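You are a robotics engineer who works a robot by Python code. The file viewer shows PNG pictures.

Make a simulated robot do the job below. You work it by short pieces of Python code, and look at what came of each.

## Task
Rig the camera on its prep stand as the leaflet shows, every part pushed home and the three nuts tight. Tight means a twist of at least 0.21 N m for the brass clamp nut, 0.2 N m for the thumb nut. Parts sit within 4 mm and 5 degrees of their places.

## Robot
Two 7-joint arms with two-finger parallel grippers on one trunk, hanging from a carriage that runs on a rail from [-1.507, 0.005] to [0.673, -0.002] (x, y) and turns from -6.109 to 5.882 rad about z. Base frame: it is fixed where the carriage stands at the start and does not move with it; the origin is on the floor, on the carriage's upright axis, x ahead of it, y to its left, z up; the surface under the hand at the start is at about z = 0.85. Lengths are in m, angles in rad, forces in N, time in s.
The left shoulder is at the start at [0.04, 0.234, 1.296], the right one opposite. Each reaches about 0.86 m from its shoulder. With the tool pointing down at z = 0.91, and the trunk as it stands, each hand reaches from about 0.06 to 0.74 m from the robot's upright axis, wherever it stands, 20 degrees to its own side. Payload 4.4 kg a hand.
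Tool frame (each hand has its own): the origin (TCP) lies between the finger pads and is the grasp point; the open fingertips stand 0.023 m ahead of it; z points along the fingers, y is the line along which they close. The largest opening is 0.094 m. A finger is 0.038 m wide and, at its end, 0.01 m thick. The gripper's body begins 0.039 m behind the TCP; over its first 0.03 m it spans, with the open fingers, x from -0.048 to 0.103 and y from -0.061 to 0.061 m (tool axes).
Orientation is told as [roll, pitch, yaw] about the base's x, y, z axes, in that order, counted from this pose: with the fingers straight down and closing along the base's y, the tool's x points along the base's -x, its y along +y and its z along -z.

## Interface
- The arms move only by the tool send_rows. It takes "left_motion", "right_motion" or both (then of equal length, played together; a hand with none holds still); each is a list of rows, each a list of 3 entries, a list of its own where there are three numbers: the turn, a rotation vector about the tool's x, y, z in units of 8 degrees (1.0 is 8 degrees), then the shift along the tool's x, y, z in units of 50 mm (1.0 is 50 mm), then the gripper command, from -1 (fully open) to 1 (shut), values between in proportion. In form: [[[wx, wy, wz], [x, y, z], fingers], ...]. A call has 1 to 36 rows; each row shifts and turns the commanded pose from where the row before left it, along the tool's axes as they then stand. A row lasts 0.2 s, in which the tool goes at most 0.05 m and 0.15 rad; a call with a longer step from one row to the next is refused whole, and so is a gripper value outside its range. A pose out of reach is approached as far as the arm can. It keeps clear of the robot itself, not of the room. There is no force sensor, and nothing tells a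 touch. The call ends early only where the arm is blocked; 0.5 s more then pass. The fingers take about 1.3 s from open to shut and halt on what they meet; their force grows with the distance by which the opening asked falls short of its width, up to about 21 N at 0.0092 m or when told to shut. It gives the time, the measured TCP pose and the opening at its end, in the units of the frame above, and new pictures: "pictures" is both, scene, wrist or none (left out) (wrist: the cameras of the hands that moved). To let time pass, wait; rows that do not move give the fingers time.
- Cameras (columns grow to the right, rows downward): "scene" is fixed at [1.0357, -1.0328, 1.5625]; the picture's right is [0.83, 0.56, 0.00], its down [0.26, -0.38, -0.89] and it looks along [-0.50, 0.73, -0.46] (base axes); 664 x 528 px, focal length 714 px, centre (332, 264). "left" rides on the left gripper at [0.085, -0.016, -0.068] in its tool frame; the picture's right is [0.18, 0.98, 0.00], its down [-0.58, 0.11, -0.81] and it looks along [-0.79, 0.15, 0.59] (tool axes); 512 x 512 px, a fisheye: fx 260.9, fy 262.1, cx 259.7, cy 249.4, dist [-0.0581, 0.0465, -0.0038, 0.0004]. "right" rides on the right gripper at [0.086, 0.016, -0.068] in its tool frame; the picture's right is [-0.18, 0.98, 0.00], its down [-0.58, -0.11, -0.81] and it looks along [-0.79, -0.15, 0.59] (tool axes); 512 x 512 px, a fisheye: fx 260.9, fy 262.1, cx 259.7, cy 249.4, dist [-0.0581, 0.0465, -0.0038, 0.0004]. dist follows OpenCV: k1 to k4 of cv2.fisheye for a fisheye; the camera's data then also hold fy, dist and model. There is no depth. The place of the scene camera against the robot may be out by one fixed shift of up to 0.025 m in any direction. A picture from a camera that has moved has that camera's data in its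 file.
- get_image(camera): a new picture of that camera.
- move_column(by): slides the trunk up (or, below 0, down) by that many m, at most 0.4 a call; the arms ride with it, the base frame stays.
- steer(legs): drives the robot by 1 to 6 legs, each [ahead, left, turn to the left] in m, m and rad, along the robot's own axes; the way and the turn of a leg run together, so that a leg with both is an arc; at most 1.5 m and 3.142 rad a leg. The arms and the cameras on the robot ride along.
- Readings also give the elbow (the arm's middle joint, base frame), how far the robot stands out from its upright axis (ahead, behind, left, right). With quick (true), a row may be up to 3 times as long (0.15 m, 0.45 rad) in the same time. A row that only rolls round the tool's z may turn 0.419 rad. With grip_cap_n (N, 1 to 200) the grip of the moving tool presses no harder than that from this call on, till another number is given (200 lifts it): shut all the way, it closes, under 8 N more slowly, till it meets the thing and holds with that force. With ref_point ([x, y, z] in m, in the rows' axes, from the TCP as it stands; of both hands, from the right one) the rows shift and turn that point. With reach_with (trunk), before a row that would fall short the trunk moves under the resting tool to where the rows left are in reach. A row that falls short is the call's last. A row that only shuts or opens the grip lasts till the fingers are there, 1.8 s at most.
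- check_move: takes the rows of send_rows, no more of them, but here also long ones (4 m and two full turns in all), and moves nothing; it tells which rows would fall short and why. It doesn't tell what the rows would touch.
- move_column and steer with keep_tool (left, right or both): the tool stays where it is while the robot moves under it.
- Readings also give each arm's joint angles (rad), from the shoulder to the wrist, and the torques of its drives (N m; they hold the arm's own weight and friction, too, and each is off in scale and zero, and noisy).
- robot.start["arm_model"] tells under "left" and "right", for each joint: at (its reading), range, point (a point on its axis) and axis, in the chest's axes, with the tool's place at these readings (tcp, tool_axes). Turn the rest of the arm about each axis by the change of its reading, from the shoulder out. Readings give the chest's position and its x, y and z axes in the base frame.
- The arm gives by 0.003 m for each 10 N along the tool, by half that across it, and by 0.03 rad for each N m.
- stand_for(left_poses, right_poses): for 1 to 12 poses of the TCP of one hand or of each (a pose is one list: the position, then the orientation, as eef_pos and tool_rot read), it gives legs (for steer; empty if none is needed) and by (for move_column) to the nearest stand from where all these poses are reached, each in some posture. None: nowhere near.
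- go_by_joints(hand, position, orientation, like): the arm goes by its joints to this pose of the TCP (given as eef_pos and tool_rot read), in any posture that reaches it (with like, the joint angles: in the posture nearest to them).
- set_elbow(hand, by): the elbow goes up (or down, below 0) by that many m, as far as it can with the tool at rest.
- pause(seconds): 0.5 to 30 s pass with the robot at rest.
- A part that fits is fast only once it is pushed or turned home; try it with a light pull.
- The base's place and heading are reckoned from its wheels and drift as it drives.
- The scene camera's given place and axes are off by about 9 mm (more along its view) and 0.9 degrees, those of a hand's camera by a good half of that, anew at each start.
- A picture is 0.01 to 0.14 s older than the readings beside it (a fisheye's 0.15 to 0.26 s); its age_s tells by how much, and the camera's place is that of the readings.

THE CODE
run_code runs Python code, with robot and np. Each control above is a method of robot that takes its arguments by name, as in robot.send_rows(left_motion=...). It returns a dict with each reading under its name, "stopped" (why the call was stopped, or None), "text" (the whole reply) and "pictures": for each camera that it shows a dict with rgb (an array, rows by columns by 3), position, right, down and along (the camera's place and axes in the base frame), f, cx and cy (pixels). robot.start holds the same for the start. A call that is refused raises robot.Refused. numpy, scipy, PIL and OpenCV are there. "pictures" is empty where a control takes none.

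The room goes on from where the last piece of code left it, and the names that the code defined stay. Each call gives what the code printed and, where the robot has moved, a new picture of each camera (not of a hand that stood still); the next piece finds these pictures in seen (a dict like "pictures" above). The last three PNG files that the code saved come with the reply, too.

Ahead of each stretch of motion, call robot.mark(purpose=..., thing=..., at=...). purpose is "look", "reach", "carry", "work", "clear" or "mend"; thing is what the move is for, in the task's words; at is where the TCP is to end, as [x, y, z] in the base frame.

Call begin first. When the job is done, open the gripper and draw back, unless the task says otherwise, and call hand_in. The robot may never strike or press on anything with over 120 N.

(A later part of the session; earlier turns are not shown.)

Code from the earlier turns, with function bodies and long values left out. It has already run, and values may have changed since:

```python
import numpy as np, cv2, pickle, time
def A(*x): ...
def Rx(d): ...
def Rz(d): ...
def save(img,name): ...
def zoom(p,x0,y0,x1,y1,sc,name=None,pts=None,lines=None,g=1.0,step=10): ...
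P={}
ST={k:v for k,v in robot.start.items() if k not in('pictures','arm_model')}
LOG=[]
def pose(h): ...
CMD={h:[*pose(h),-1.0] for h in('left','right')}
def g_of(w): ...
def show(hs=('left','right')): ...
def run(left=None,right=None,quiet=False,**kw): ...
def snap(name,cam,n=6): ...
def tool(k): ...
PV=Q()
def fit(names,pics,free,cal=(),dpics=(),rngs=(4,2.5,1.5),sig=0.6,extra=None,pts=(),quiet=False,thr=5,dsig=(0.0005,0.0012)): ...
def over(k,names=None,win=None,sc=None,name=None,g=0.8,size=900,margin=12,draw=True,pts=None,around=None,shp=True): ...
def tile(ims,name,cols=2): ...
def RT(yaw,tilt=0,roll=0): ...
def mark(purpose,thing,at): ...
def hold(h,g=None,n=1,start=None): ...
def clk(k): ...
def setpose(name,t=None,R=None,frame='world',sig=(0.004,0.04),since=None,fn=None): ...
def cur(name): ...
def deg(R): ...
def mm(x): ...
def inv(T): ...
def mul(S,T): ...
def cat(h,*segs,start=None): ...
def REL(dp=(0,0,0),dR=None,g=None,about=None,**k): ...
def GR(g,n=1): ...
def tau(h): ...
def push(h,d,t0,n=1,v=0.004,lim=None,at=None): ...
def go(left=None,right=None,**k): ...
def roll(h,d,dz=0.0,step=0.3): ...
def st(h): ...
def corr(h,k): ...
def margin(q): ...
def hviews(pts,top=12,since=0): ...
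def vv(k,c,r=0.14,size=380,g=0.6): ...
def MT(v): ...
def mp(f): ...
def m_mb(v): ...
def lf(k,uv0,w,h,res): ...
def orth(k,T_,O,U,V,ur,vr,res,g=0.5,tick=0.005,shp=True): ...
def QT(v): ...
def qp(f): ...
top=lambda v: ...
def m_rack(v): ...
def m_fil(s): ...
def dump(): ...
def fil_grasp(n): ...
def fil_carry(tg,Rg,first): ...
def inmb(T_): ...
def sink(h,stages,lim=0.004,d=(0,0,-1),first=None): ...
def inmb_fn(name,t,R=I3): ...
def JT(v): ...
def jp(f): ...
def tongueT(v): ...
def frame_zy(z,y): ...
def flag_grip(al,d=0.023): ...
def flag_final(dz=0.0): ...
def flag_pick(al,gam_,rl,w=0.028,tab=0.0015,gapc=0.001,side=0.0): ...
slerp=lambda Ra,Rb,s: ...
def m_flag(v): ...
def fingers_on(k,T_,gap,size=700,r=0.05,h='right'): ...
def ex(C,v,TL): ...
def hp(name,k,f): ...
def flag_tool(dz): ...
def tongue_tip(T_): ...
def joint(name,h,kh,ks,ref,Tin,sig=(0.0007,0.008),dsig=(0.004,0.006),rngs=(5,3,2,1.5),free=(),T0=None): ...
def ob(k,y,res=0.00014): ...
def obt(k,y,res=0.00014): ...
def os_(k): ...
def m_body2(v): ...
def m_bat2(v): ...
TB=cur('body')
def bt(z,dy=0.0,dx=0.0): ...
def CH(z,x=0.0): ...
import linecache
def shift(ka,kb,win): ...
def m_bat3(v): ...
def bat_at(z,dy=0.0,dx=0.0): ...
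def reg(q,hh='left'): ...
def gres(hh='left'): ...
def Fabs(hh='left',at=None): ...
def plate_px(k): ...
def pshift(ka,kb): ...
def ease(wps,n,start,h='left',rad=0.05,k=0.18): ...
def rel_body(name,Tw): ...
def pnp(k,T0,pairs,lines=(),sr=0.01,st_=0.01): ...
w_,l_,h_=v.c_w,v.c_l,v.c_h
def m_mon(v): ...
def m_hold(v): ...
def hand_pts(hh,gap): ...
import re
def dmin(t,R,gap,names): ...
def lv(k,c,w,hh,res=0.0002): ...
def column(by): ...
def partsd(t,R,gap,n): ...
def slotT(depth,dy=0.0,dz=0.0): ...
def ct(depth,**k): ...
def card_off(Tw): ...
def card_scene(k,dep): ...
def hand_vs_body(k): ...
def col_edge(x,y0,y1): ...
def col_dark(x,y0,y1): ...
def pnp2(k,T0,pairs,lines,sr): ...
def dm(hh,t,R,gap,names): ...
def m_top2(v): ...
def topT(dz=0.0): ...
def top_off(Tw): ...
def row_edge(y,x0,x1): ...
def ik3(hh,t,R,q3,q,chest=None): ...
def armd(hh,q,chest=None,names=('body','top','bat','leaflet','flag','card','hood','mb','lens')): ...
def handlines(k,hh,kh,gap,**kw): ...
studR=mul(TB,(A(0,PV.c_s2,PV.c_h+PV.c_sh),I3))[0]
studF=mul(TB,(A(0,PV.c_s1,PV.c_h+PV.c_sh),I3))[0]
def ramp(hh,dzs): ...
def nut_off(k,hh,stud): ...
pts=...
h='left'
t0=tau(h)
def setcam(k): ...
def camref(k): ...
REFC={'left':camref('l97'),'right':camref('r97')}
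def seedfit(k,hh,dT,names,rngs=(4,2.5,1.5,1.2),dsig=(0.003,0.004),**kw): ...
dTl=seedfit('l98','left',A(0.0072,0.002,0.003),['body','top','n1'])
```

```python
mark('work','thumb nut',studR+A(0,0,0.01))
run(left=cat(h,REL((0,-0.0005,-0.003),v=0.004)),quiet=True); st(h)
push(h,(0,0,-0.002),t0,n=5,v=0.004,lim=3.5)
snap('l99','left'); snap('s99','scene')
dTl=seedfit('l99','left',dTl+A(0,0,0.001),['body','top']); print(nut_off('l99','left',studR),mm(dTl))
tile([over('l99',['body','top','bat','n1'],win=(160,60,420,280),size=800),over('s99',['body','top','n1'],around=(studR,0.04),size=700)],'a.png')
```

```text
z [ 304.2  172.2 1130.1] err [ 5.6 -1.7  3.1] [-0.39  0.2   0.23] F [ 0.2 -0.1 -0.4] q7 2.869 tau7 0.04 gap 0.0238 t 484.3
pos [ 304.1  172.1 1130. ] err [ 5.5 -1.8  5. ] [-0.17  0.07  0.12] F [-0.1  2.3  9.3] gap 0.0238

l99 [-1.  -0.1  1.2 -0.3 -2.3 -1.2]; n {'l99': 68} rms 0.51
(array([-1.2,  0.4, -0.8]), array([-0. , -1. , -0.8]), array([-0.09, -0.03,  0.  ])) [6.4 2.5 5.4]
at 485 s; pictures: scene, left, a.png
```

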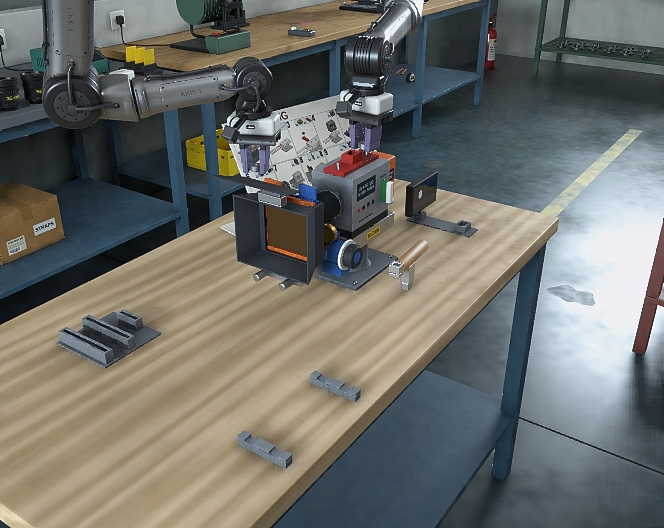

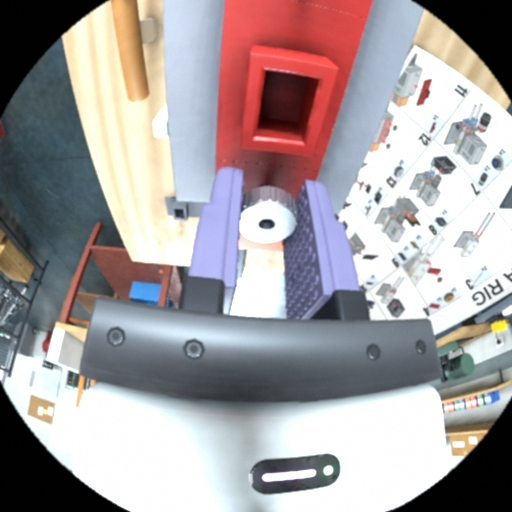

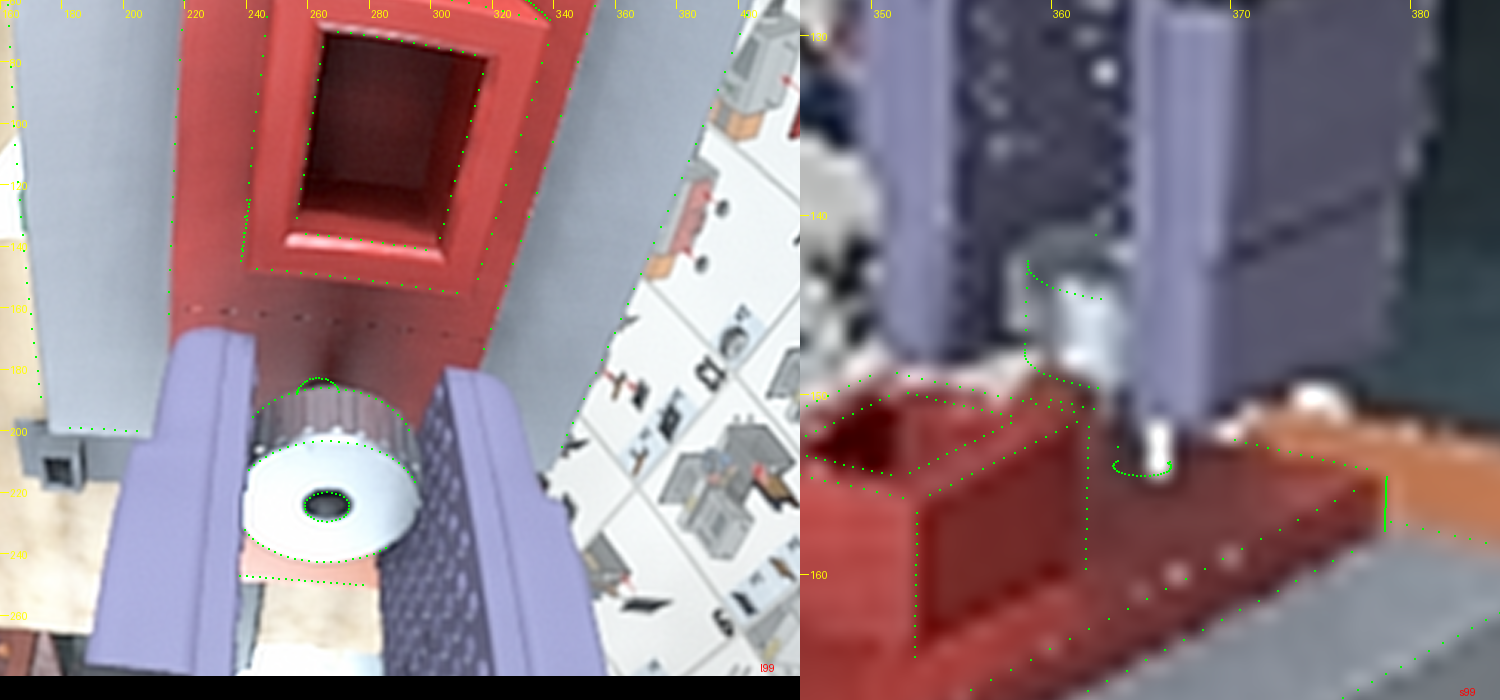

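```python
run(left=cat(h,REL((0.0008,0.0008,0.0015),v=0.004)),quiet=True); st(h)
push(h,(0,0,-0.0015),t0,n=6,v=0.004,lim=4.5)
snap('l100','left')
dTl=seedfit('l100','left',dTl,['body','top']); print(nut_off('l100','left',studR),mm(dTl))
tile([over('l100',['body','top','bat','n1'],win=(160,60,420,280),size=800)],'a.png',1)
```

```text
z [ 304.3  172.7 1130.1] err [ 4.9 -2.   3.6] [-0.39  0.2   0.11] F [-0.2 -1.   3.6] q7 2.85 tau7 -0.06 gap 0.0238 t 485.3
pos [ 303.6  173.1 1130.2] err [ 4.2 -1.6  5.2] [-0.38  0.31  0.11] F [-2.  -0.7  6.3] gap 0.0238

l100 [-0.4 -0.2 -0.1 -0.8 -2.8 -2.3]; n {'l100': 73} rms 0.55
(array([-0.9,  1. , -0.8]), array([ 0.3, -0.4, -0.9]), array([-0.27,  0.21, -0.  ])) [6.  2.3 5.3]
at 486 s; pictures: scene, a.png
```

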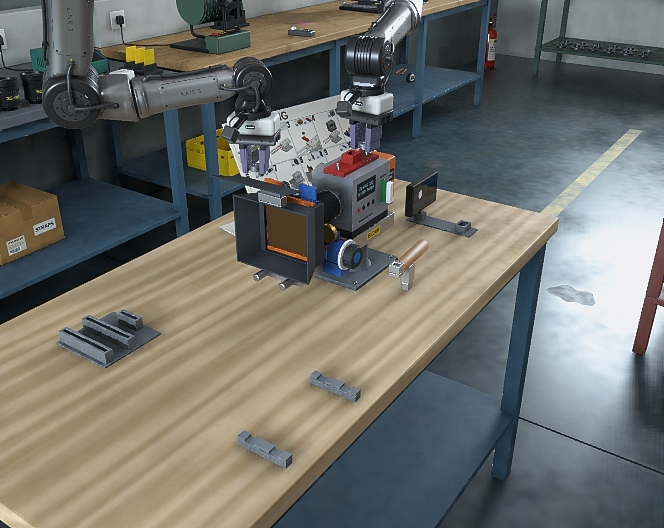

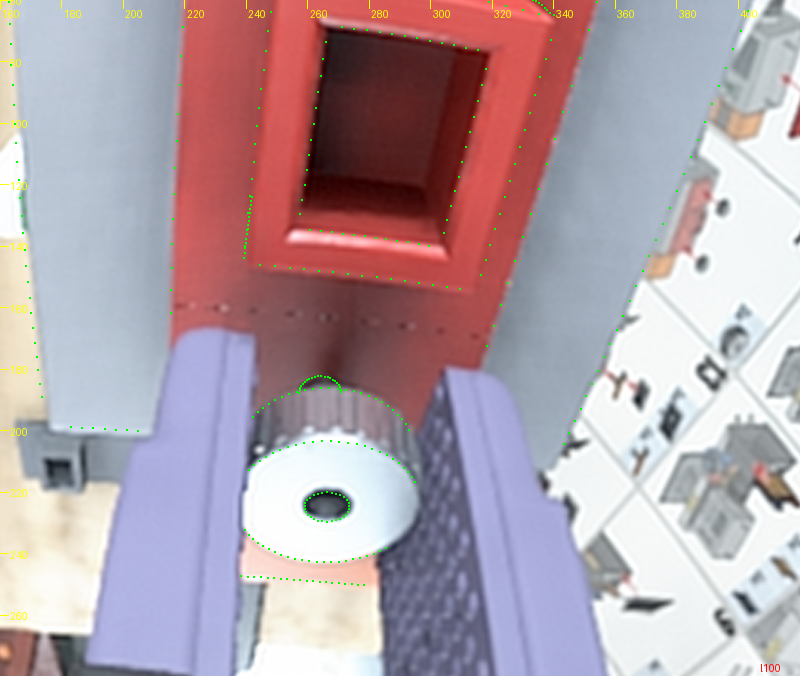

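```python
def turn_about(hh,d,off,dz=0.0,step=0.14,start=None):
    t,R,g=start or CMD[hh]; n=max(1,int(np.ceil(abs(np.radians(d))/step))); c=t+R@off
    return [(c+A(0,0,dz*i/n)-R@Rz(d*i/n)@off,R@Rz(d*i/n),g) for i in range(1,n+1)]
off=A(-0.001,0.0006,0)
for i in range(2):
    run(left=turn_about(h,40,off),quiet=True); st(h)
snap('l101','left'); snap('s100','scene')
dTl=seedfit('l101','left',dTl-A(0,0.001,0.001),['body','top'],rngs=(6,4,2.5,1.5,1.2)); print(nut_off('l101','left',studR),mm(dTl))
tile([over('l101',['body','top','bat','n1'],win=(100,40,420,280),size=800),over('s100',['body','top','n1'],around=(studR,0.04),size=700)],'a.png')
```

```text
z [ 303.9  172.6 1130.2] err [ 5.3 -2.   5.2] [-0.32 -0.17  0.35] F [0.3 0.6 8.8] q7 2.236 tau7 -0.04 gap 0.0238 t 487.1
z [ 303.2  172.7 1130.1] err [ 5.3 -2.3  5.1] [-0.04 -0.12  0.13] F [-1.7  1.6  8.5] q7 1.616 tau7 -0.09 gap 0.0238 t 488.4

l101 [ 2.1 -0.5  0.1 -2.1  0.9 -2.3]; n {'l101': 87} rms 0.57
(array([ 2.3, -0.1, -1.7]), array([ 1.1, -1.6, -1.8]), array([-0.09, -0.05, -0.  ])) [8.1 0.7 4.4]
at 488 s; pictures: scene, left, a.png
```

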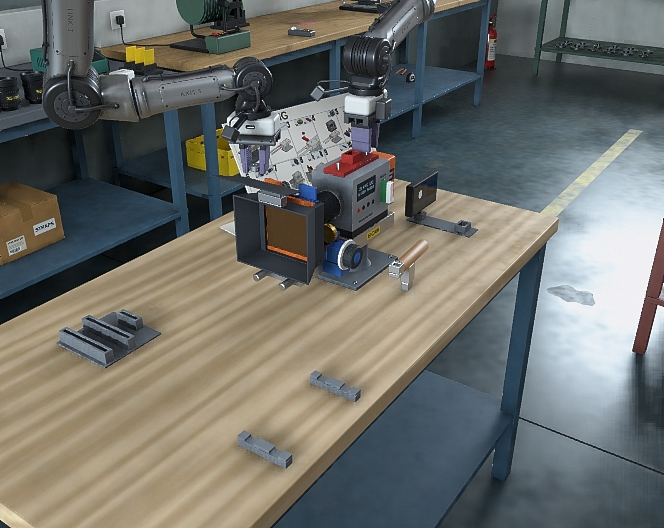

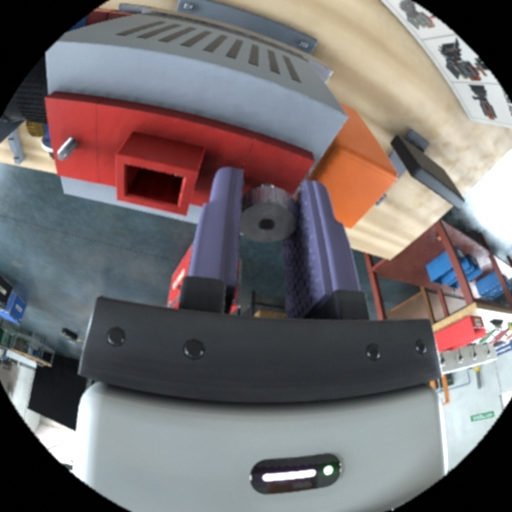

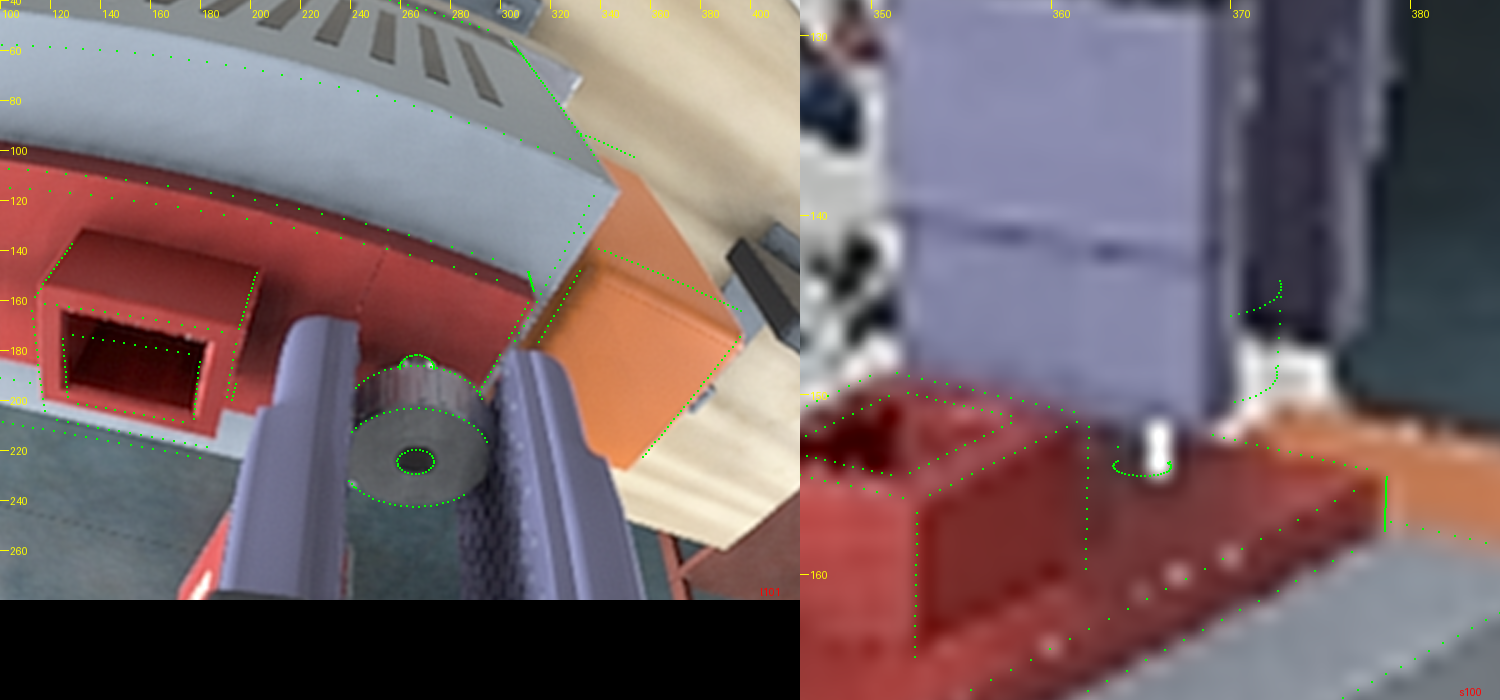

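```python
R0=P['l101']['tool'][1].copy()
P['l101']['tool']=(P['l101']['tool'][0],Rz(4.0)@R0)
seedfit('l101','left',A(0.0065,0.001,0.005),['body','top','bat'],rngs=(6,4,2.5,1.5,1.2),dsig=(0.003,0.02)); print(nut_off('l101','left',studR))
save(over('l101',['body','top','bat','n1'],win=(30,0,420,280),size=1100),'a.png')
```

```text
l101 [ -0.3  -2.7   2.2  -5.2   0.8 -15.6]; n {'l101': 116} rms 0.53
(array([ 0.2, -2.6,  1.1]), array([-0.9, -4.1,  1. ]), array([-0.3 ,  0.03, -6.03]))
at 488 s; pictures: a.png
```

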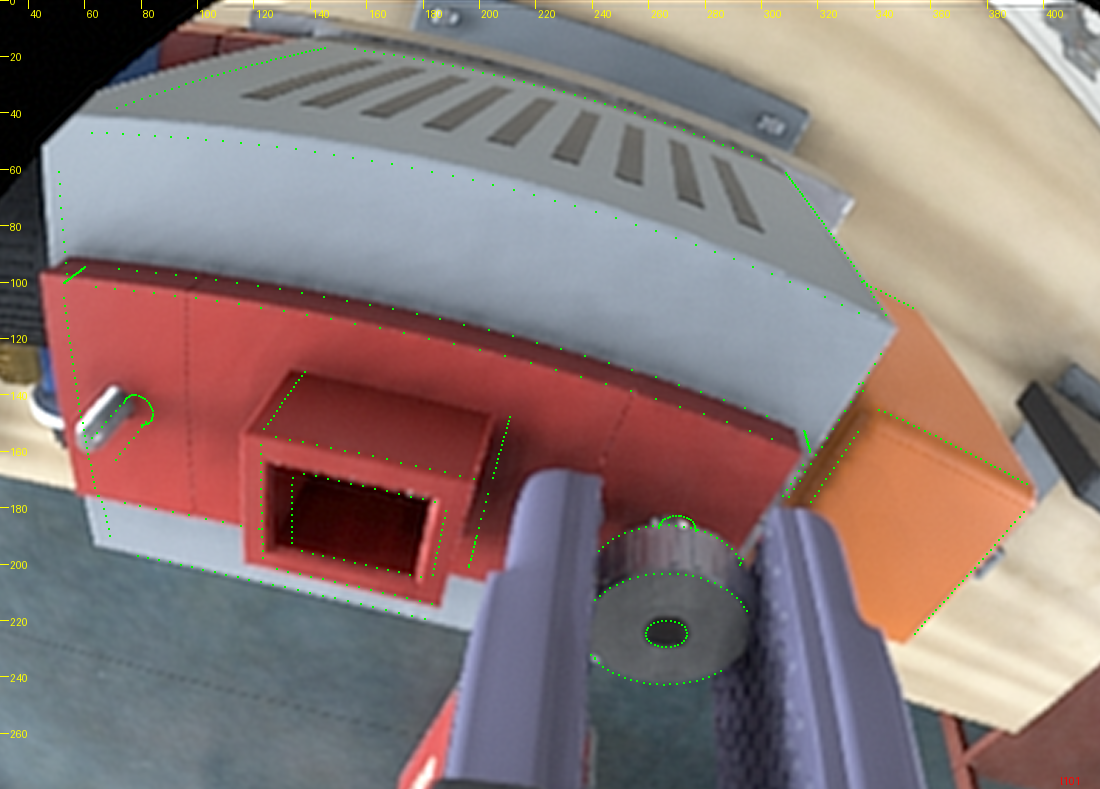

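```python
H_=PV.c_h
pairs=[((-.0241,-.0653,H_+.0072),A(44,97),1),((-.0241,.0653,H_+.0072),A(313,161),1),((.0241,-.0653,H_+.0072),A(57,175),1),((-w_,l_,H_),A(348,116),0.7),((-w_,-l_,H_),A(44.5,52),1),((w_,-l_,H_),A(63,193),1),
((-.0137,-.017,H_+.0255),A(116,153),1),((-.0137,.017,H_+.0255),A(197,170),1),((.0137,.017,H_+.0255),A(186,215),1),((.0137,-.017,H_+.0255),A(116,199),1)]
TBx=pnp2('l101',TB,pairs,[],0.1)
def rebase(k,TBx):
    D=mul(TB,inv(TBx)); t,R=mul(D,tool(k)); P[k]['tool']=(t,R); P[k]['d']=np.zeros(6); setcam(k)
rebase('l101',TBx); print(nut_off('l101','left',studR), deg(tool('l101')[1]@CMD[h][1].T))
fit(['body','top'],['l101'],[],dpics=['l101'],rngs=(2,1.2),dsig=(0.002,0.01)); print(nut_off('l101','left',studR))
save(over('l101',['body','top','bat','n1'],win=(30,0,420,280),size=1100),'a.png')
```

```text
res [ 1.4  2.1  1.4 -1.   2.1  0.5 -2.7 -0.2 -1.5 -7.6  2.6  1.5 -0.4  0.5 -1.2  0.7 -0.8  1.2  1.6  1.8] d [-2.1 -2.   2.2  4.3  5.9 -3.9]
(array([ 1.3,  0.1, -1.3]), array([ 0.2, -1.4, -1.4]), array([-0.53, -0.32, -6.03])) [-0.52 -0.38  3.36]

l101 [ 0.4 -0.2  0.   8.7  9.7  4.5]; n {'l101': 103} rms 0.6
(array([ 1.4,  0.1, -1.3]), array([ 0.3, -1.4, -1.4]), array([-0.06,  0.26, -6.03]))
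at 488 s; pictures: a.png
```

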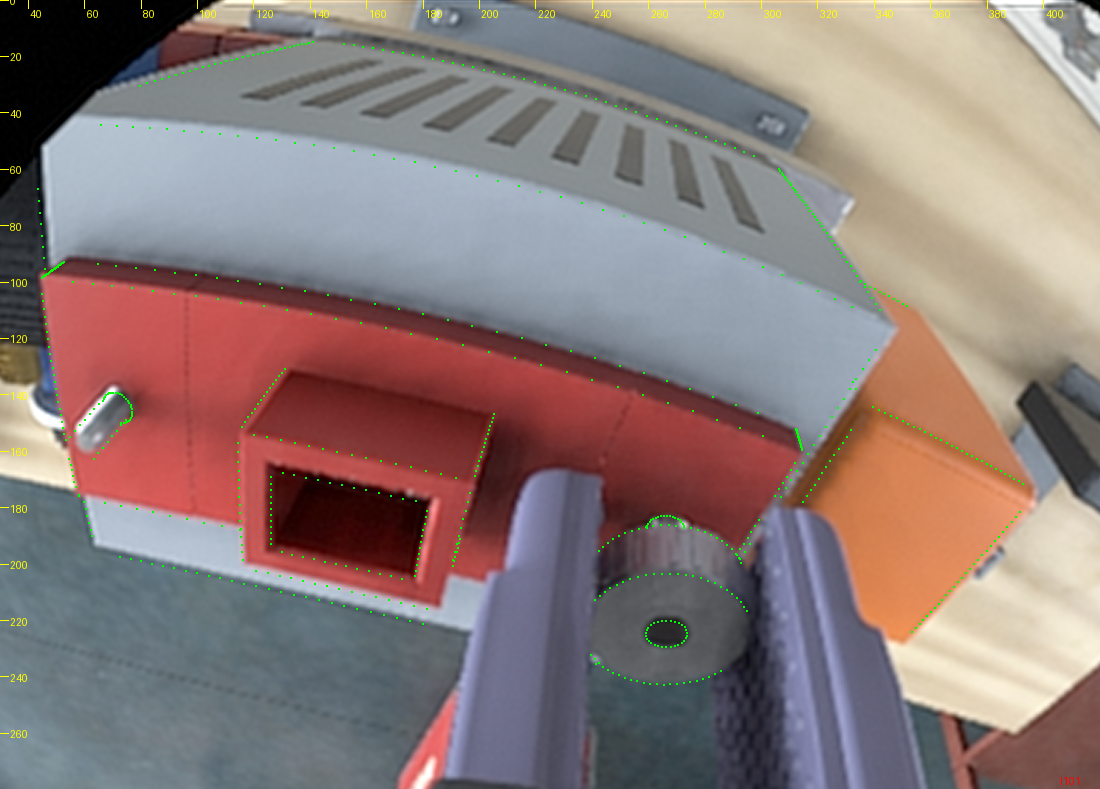

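```python
run(left=roll(h,120,step=0.3),quiet=True); st(h)
run(left=roll(h,120,step=0.3),quiet=True); st(h)
go(left=hold(h,n=1),quiet=True); snap('l102','left'); show(('left',))
dTl=seedfit('l102','left',A(0.006,0.002,0.004),['body','top','bat'],rngs=(8,6,4,2.5,1.5,1.2)); print(nut_off('l102','left',studR),mm(dTl))
save(over('l102',['body','top','bat','n1'],win=(100,0,480,280),size=1000),'a.png')
```

```text
z [ 302.7  172.8 1125.7] err [ 4.8 -2.2  0.7] [-0.41  0.69  6.13] F [-3.4 -2.1  0.8] q7 -0.283 tau7 -0.02 gap 0.0238 t 490.3
z [ 302.   176.1 1125.9] err [4.1 1.1 0.9] [0.33 0.32 6.37] F [-5.6  6.1  2.4] q7 -2.346 tau7 -0.04 gap 0.0238 t 492.1
left pos [0.3022 0.1762 1.1257] err mm [4.3 1.2 0.7] deg [0.26 0.21 6.03] gap 0.0238 
   q [1.197, 0.658, -2.213, 2.063, 0.796, -1.035, -2.349] tau [16.02, 0.97, 10.42, 2.86, -0.68, 0.96, -0.03] elbow [0.3262, 0.4431, 1.4715]

l102 [-4.   2.2 -3.2 -1.3 -1.8 -6.4]; n {'l102': 91} rms 0.69
(array([-7. ,  2.2, -5.3]), array([-5.1,  2. , -5.4]), array([ 0.11,  0.05, -6.03])) [2.  4.2 0.8]
at 493 s; pictures: scene, left, a.png
```

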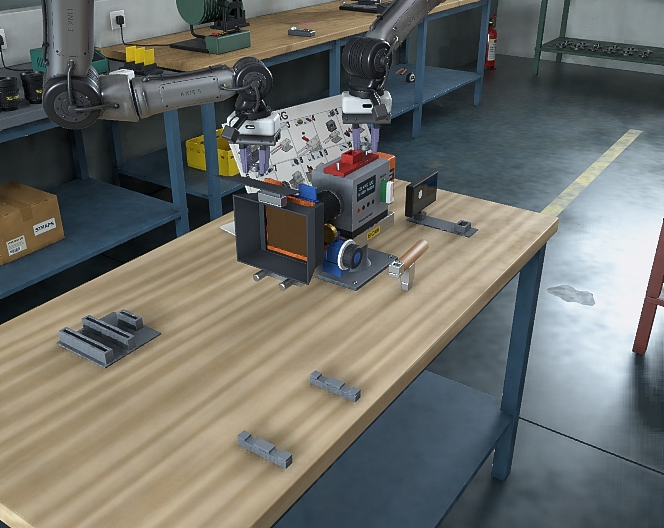

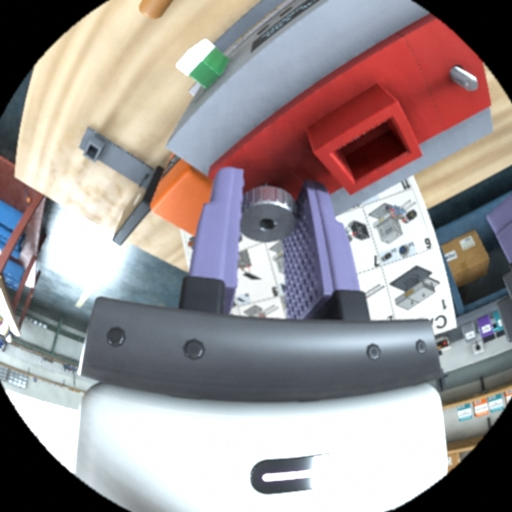

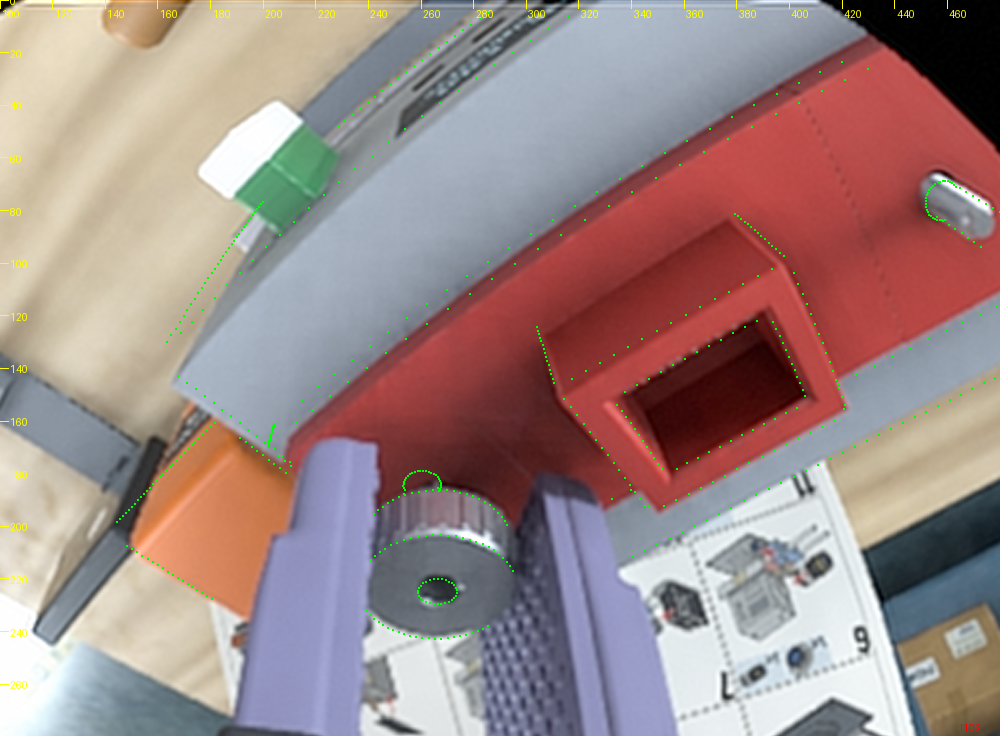

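```python
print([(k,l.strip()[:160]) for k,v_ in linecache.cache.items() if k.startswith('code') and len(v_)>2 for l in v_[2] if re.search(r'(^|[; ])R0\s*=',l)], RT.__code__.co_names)
R0=np.diag([-1.0,1.0,-1.0]); st(h); print(RT(0,0))
del P['l102']; snap('l102','left')
dTl=seedfit('l102','left',A(0.006,0.004,0.002),['body','top','bat'],rngs=(8,6,4,2.5,1.5,1.2)); print(nut_off('l102','left',studR),mm(dTl))
save(over('l102',['body','top','bat','n1'],win=(100,0,480,280),size=1000),'a.png')
```

```text
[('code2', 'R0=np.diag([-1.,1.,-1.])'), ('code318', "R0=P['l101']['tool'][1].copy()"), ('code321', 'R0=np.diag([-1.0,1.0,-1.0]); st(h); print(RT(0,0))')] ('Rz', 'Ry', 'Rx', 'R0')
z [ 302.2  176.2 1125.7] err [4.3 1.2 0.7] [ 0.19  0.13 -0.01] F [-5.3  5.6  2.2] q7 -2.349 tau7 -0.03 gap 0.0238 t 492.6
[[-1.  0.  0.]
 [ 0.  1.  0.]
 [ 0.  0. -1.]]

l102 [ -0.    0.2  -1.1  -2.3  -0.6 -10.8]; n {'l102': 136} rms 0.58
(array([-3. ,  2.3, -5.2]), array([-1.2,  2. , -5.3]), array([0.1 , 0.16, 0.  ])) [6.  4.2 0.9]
at 493 s; pictures: a.png
```

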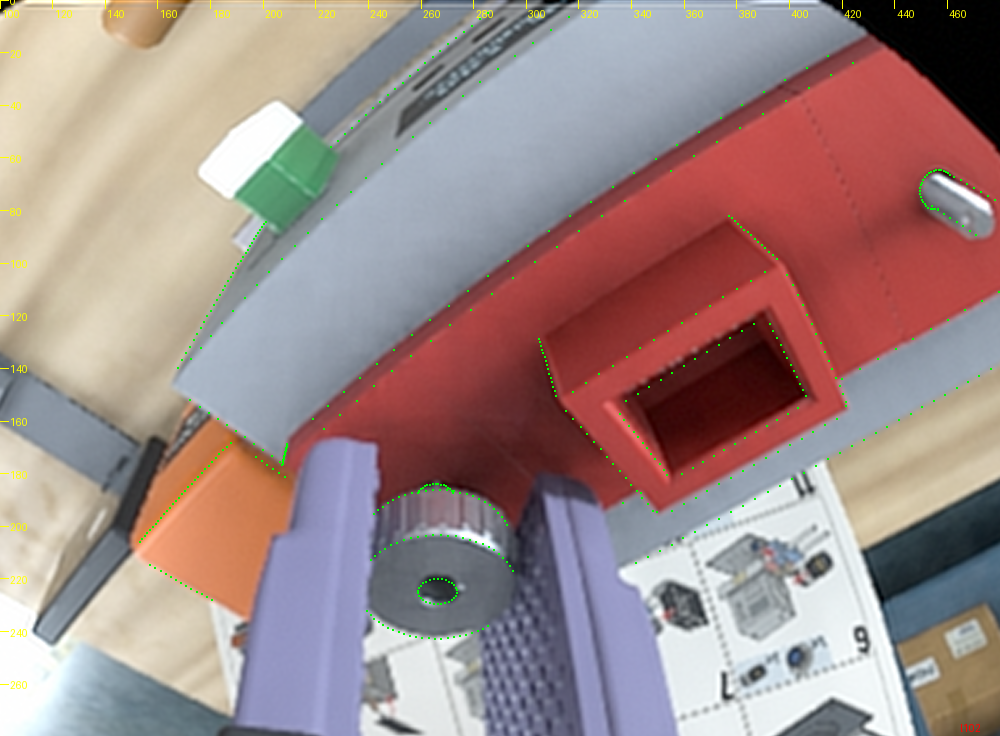

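```python
print(Fabs()); t0=tau(h)
push(h,(0,0,-0.002),t0,n=4,v=0.004,lim=4); print(Fabs())
go(left=hold(h,n=1),quiet=True) if False else None
snap('l103','left')
save(zoom(P['l103'],215,160,320,255,8,g=0.7),'a.png')
```

```text
[-3.7  5.5  5.5]
pos [ 302.   175.7 1125.6] err [4.1 0.7 2.6] [ 0.25  0.04 -0.01] F [-0.1  1.7  3.2] gap 0.0238
pos [ 303.1  176.4 1123.9] err [5.2 1.4 2.9] [ 0.16 -0.03 -0.01] F [1.1 0.2 2.9] gap 0.0238
pos [ 301.7  176.1 1121.8] err [3.8 1.1 2.8] [ 0.25  0.04 -0.01] F [0.3 2.2 2.7] gap 0.0238
pos [ 301.7  176.2 1121.8] err [3.8 1.2 4.8] [ 0.16 -0.03 -0.01] F [-1.   2.8 11.6] gap 0.0238
[-4.8  8.4 17.2]
at 495 s; pictures: scene, left, a.png
```

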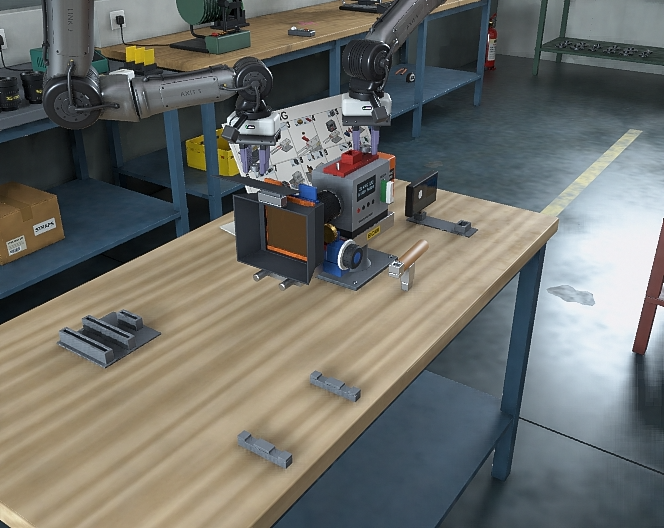

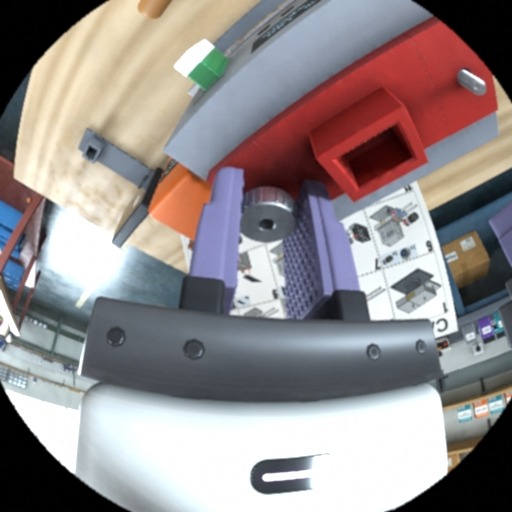

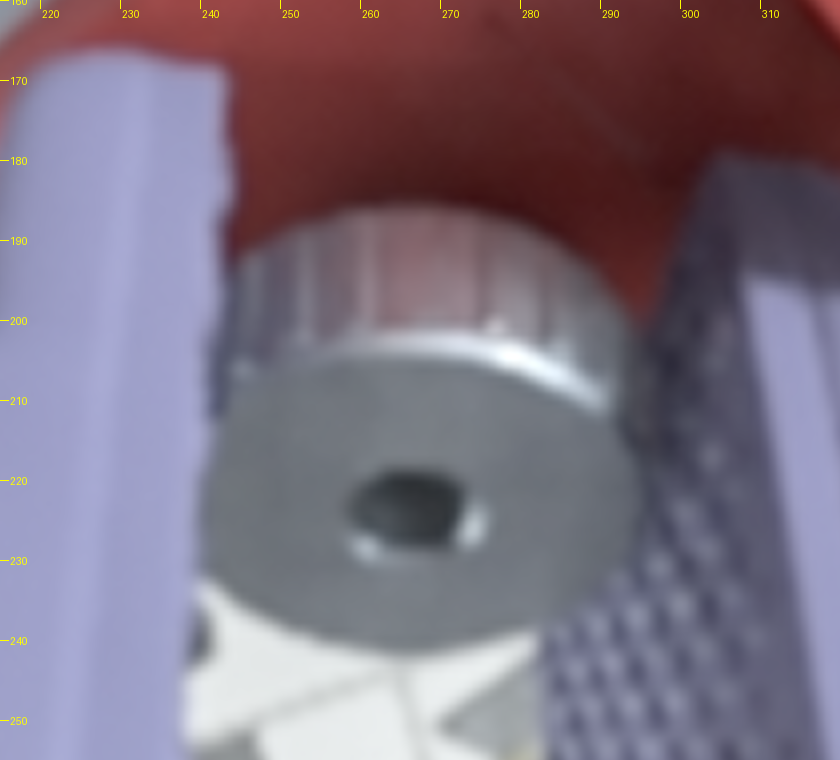

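```python
run(left=cat(h,REL((-0.0006,0.0014,0.0028),v=0.004),GR(g_of(0.032))),quiet=True); st(h)
def nutlook(hh,k,nm,zb=0.0225):
    snap(k,hh); f=setpose(nm,A(0,0,zb),Rx(180),frame=hh,sig=(0.002,0.003),since=clk(k)-0.05); fit([nm],[k],[f],rngs=(8,5,3,2,1.2),quiet=True); Ti=cur(nm)
    e=Ti[0]-BIAS[hh]; print(k,'nut in tool',mm(e),'world off',mm(CMD[hh][1]@(e*A(1,1,0))),'yaw',round(np.degrees(np.arctan2(-CMD[hh][1][1,0],-CMD[hh][1][0,0]))))
    return over(k,[nm],win=(205,150,335,265),size=420,g=0.7)
BIAS={'left':A(0,0.0008,0),'right':A(0,-0.0008,0)}
ims=[nutlook('left','l104','n1')]
for k in('l105','l106'):
    go(left=roll(h,-160,step=0.41),quiet=True); st(h); ims.append(nutlook('left',k,'n1'))
tile(ims,'a.png',3)
```

```text
z [ 302.   174.4 1119.6] err [ 4.7 -2.  -0.2] [-0.1   0.43 -0.18] F [ 3.1 -4.7 -0.9] q7 -2.356 tau7 0.0 gap 0.0321 t 495.5
l104 nut in tool [-3.7 -0.1 23.4] world off [-2.1  3.1  0. ] yaw 126
z [ 302.7  175.3 1119.9] err [ 5.4 -1.1  0.1] [-0.16  0.13  0.37] F [ 7.1 -5.2 -3.5] q7 0.059 tau7 -0.07 gap 0.0321 t 497.6
l105 nut in tool [-3.9  0.6 22.8] world off [ 1.7 -3.6  0. ] yaw -74
z [ 301.9  176.  1121.3] err [ 4.6 -0.4  1.5] [-0.33  0.25  0.4 ] F [11.3 -1.9 -3.4] q7 2.417 tau7 -0.01 gap 0.0321 t 499.6
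l106 nut in tool [-4.5 -0.7 23.3] world off [1.  4.5 0. ] yaw 86
at 500 s; pictures: scene, left, a.png
```

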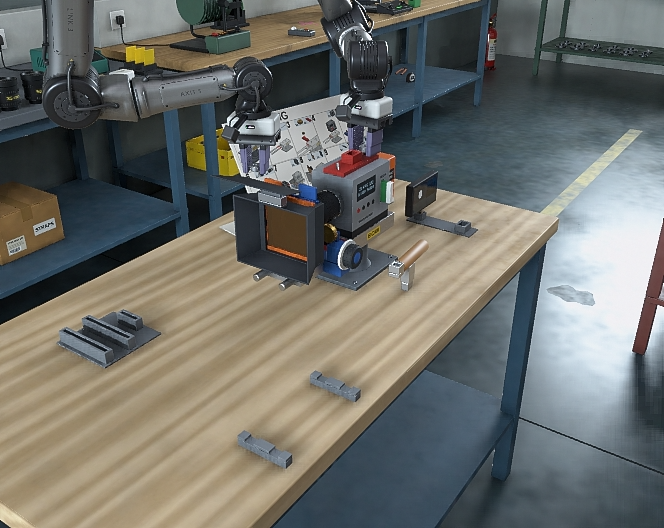

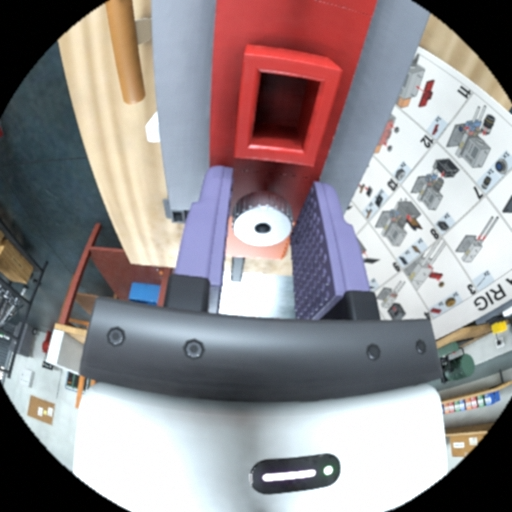

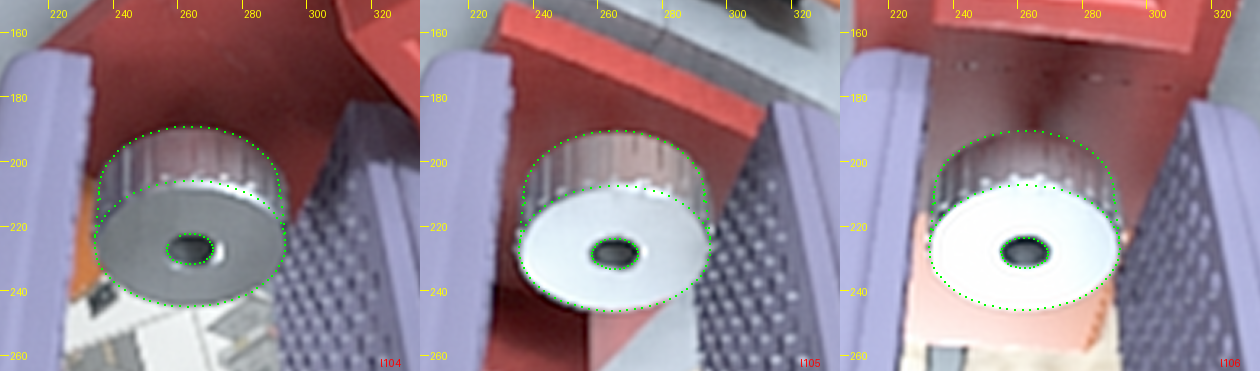

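```python
def fwd(hh,d,dz=0.0,g=1.0):
    run(**{hh:hold(hh,g)},quiet=True)
    if dz: run(**{hh:cat(hh,REL((0,0,dz),v=0.004))},quiet=True)
    r=run(**{hh:roll(hh,d,step=0.41)},quiet=True); print('  fwd',end=' '); st2(hh); return r
def back(hh,d,dz=0.0,w=0.032):
    run(**{hh:cat(hh,REL((0,0,dz),g=g_of(w),v=0.004),GR(g_of(w))) if dz else hold(hh,g_of(w))},quiet=True)
    r=go(**{hh:roll(hh,-d,step=0.41)},quiet=True); print('  back',end=' '); st2(hh); return r
def st2(hh):
    t,R=pose(hh); print(mm(t),'err',mm(t-CMD[hh][0]),deg(R@CMD[hh][1].T),'q7',ST[hh+'_joint angles'][6],'q3',ST[hh+'_joint angles'][2],'tau7',ST[hh+'_joint torques'][6],'gap',ST[hh+'_finger_gap'],'t',ST['clock'])
ims=[over('l106',[],win=(205,150,335,265),size=420,g=0.7,draw=False)]
fwd(h,320,dz=-0.001); back(h,320); ims.append(nutlook('left','l107','n1'))
fwd(h,320); back(h,320); ims.append(nutlook('left','l108','n1'))
snap('s101','scene'); ims.append(over('s101',['body','top'],around=(studR,0.03),size=420))
tile(ims,'a.png',4)
```

```text
fwd [ 301.5  175.3 1120.9] err [ 4.2 -1.1  2.1] [-0.34  0.18 -0.12] q7 -2.36 q3 -2.208 tau7 -0.09 gap 0.024 t 504.0
  back [ 301.9  173.6 1119.3] err [ 4.6 -2.8  0.5] [-0.45  0.2   0.46] q7 2.424 q3 -0.808 tau7 0.0 gap 0.0317 t 508.4
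l107 nut in tool [-3.5  0.  22.8] world off [0.2 3.5 0. ] yaw 86
  fwd [ 303.1  175.4 1119.3] err [ 5.8 -1.   0.5] [-0.17  0.23 -0.18] q7 -2.353 q3 -2.22 tau7 -0.07 gap 0.0239 t 512.3
  back [ 302.7  175.1 1120.8] err [ 5.4 -1.3  2. ] [-0.16  0.18  0.23] q7 2.423 q3 -0.81 tau7 -0.07 gap 0.0314 t 516.5
l108 nut in tool [-3.1 -0.7 24.1] world off [0.9 3.1 0. ] yaw 86
at 517 s; pictures: scene, a.png
```

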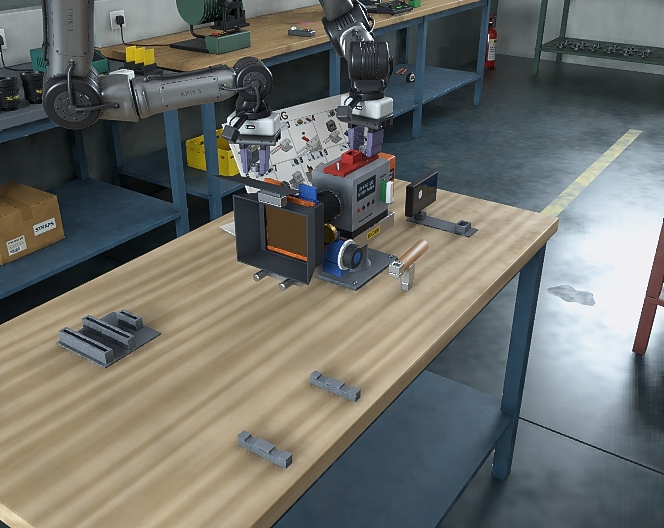

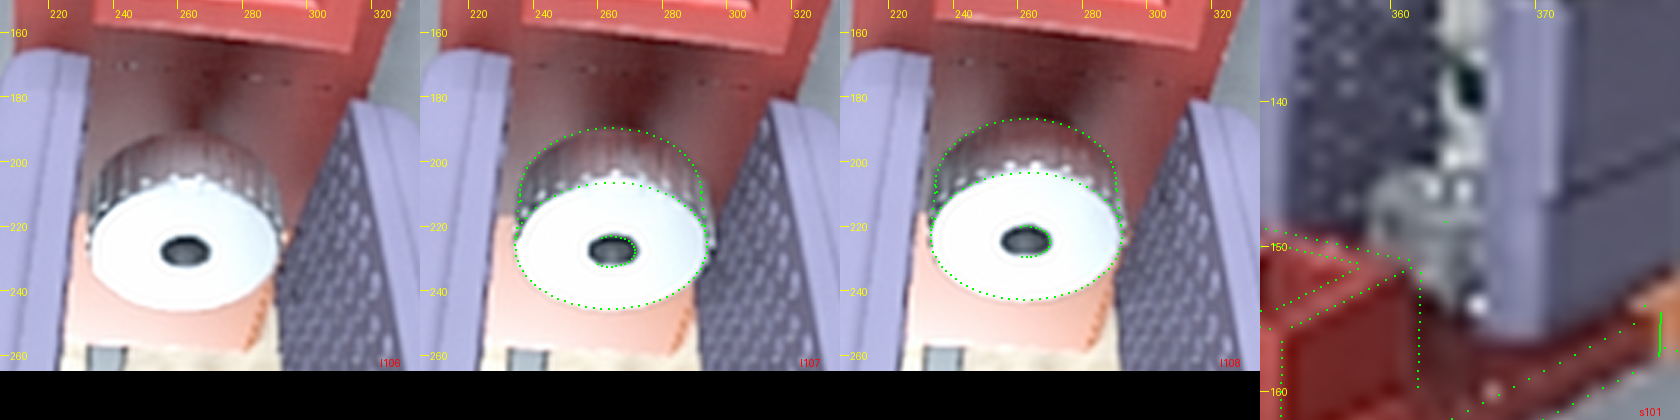

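```python
print(CMD['left'][0],CMD['right'][0])
st2('left')
snap('l109','left'); snap('s102','scene')
save(P['l109']['rgb'] if isinstance(P['l109'],dict) else P['l109'],'a.png')
save(P['s102']['rgb'],'b.png')
```

```text
[0.2973 0.1764 1.1188] [0.135 0.028 1.09 ]
[ 302.7  175.1 1120.8] err [ 5.4 -1.3  2. ] [-0.16  0.18  0.23] q7 2.423 q3 -0.81 tau7 -0.07 gap 0.0314 t 516.5
at 517 s; pictures: a.png, b.png
```

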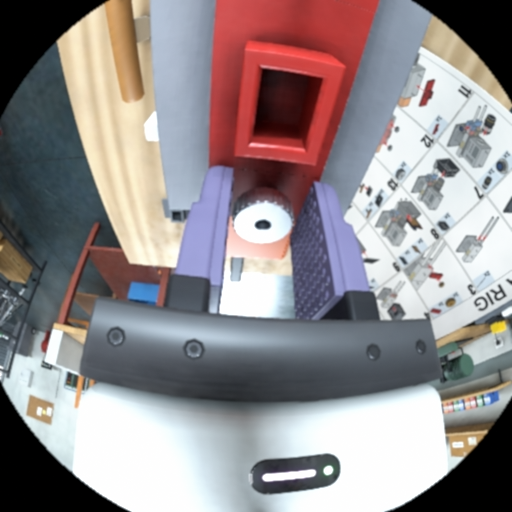

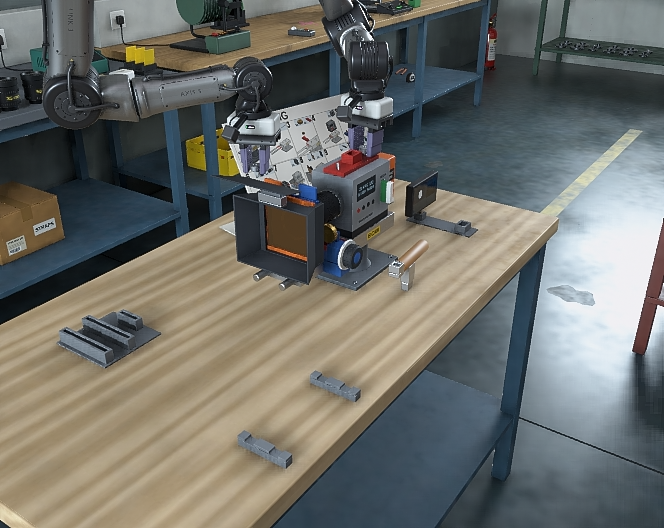

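```python
im=nutlook('left','l109','n1')
print({k:round(PV[k],4) for k in PV if k.startswith('n_')} if isinstance(PV,dict) else None)
print(mm(cur('n1')[0]))
print(studR,studF,topT(0))
save(im,'a.png')
import inspect
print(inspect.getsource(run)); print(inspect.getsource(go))
print([ (i,type(x)) for i,x in enumerate(LOG[-3:])])
print(LOG[-1] if len(str(LOG[-1]))<1500 else str(LOG[-1])[:1500])
```

```text
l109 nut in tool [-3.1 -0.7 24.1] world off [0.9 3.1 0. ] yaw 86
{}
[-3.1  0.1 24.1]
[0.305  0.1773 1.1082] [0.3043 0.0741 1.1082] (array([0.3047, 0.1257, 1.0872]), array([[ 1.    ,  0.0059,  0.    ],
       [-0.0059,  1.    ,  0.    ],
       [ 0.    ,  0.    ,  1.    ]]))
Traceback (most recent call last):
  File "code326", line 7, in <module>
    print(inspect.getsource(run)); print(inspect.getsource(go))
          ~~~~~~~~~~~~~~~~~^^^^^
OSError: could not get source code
at 517 s; pictures: a.png
```

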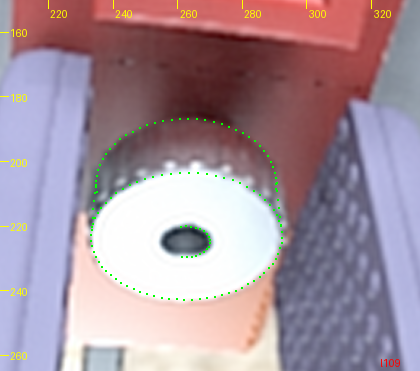

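```python
mark('work','thumb nut',CMD['left'][0]+A(0,0,-0.0007))
r=fwd('left',320,dz=-0.0007)
print(r['stopped'])
snap('l110','left')
save(zoom(P['l110'],190,140,350,280,3),'a.png')
```

```text
fwd [ 302.4  174.4 1119.2] err [ 5.1 -2.   1.1] [-0.31  0.13 -0.12] q7 -2.353 q3 -2.217 tau7 0.0 gap 0.0237 t 520.8
None
at 521 s; pictures: scene, left, a.png
```

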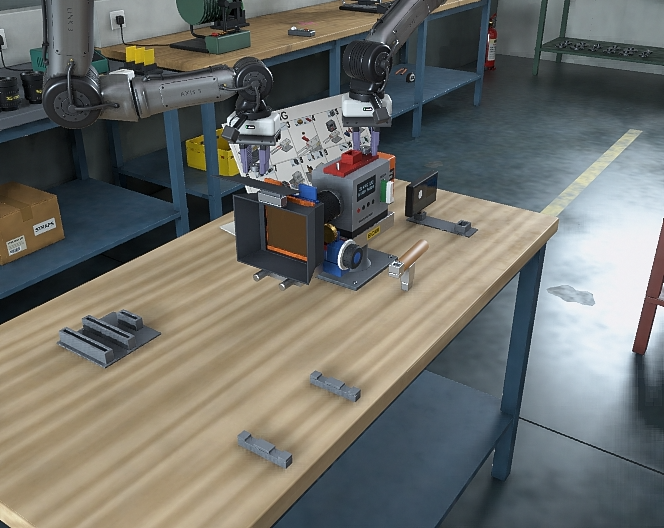

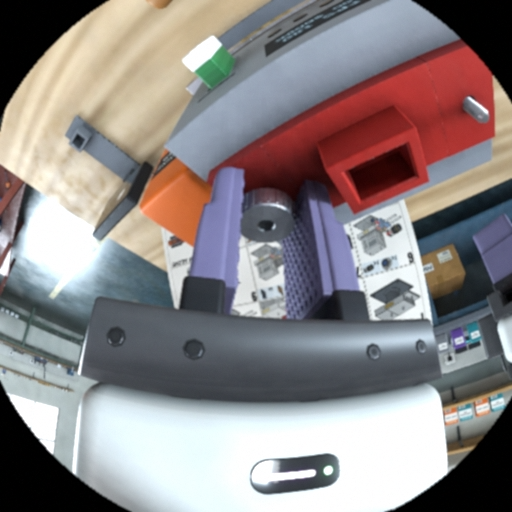

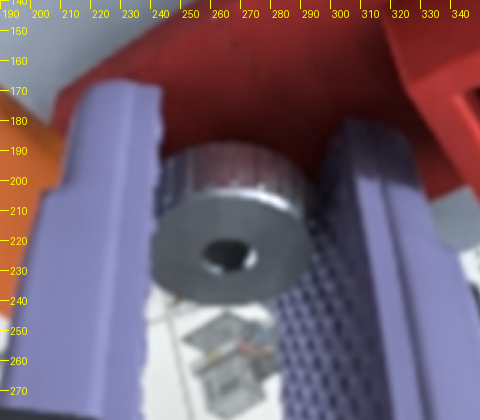

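```python
r=back('left',320)
im=nutlook('left','l111','n1')
save(im,'a.png')
```

```text
back [ 303.1  175.5 1118. ] err [ 5.8 -0.9 -0.1] [-0.33  0.19  0.34] q7 2.414 q3 -0.799 tau7 -0.07 gap 0.0315 t 525.0
l111 nut in tool [-3.8 -1.2 22.5] world off [1.4 3.7 0. ] yaw 86
at 525 s; pictures: scene, left, a.png
```

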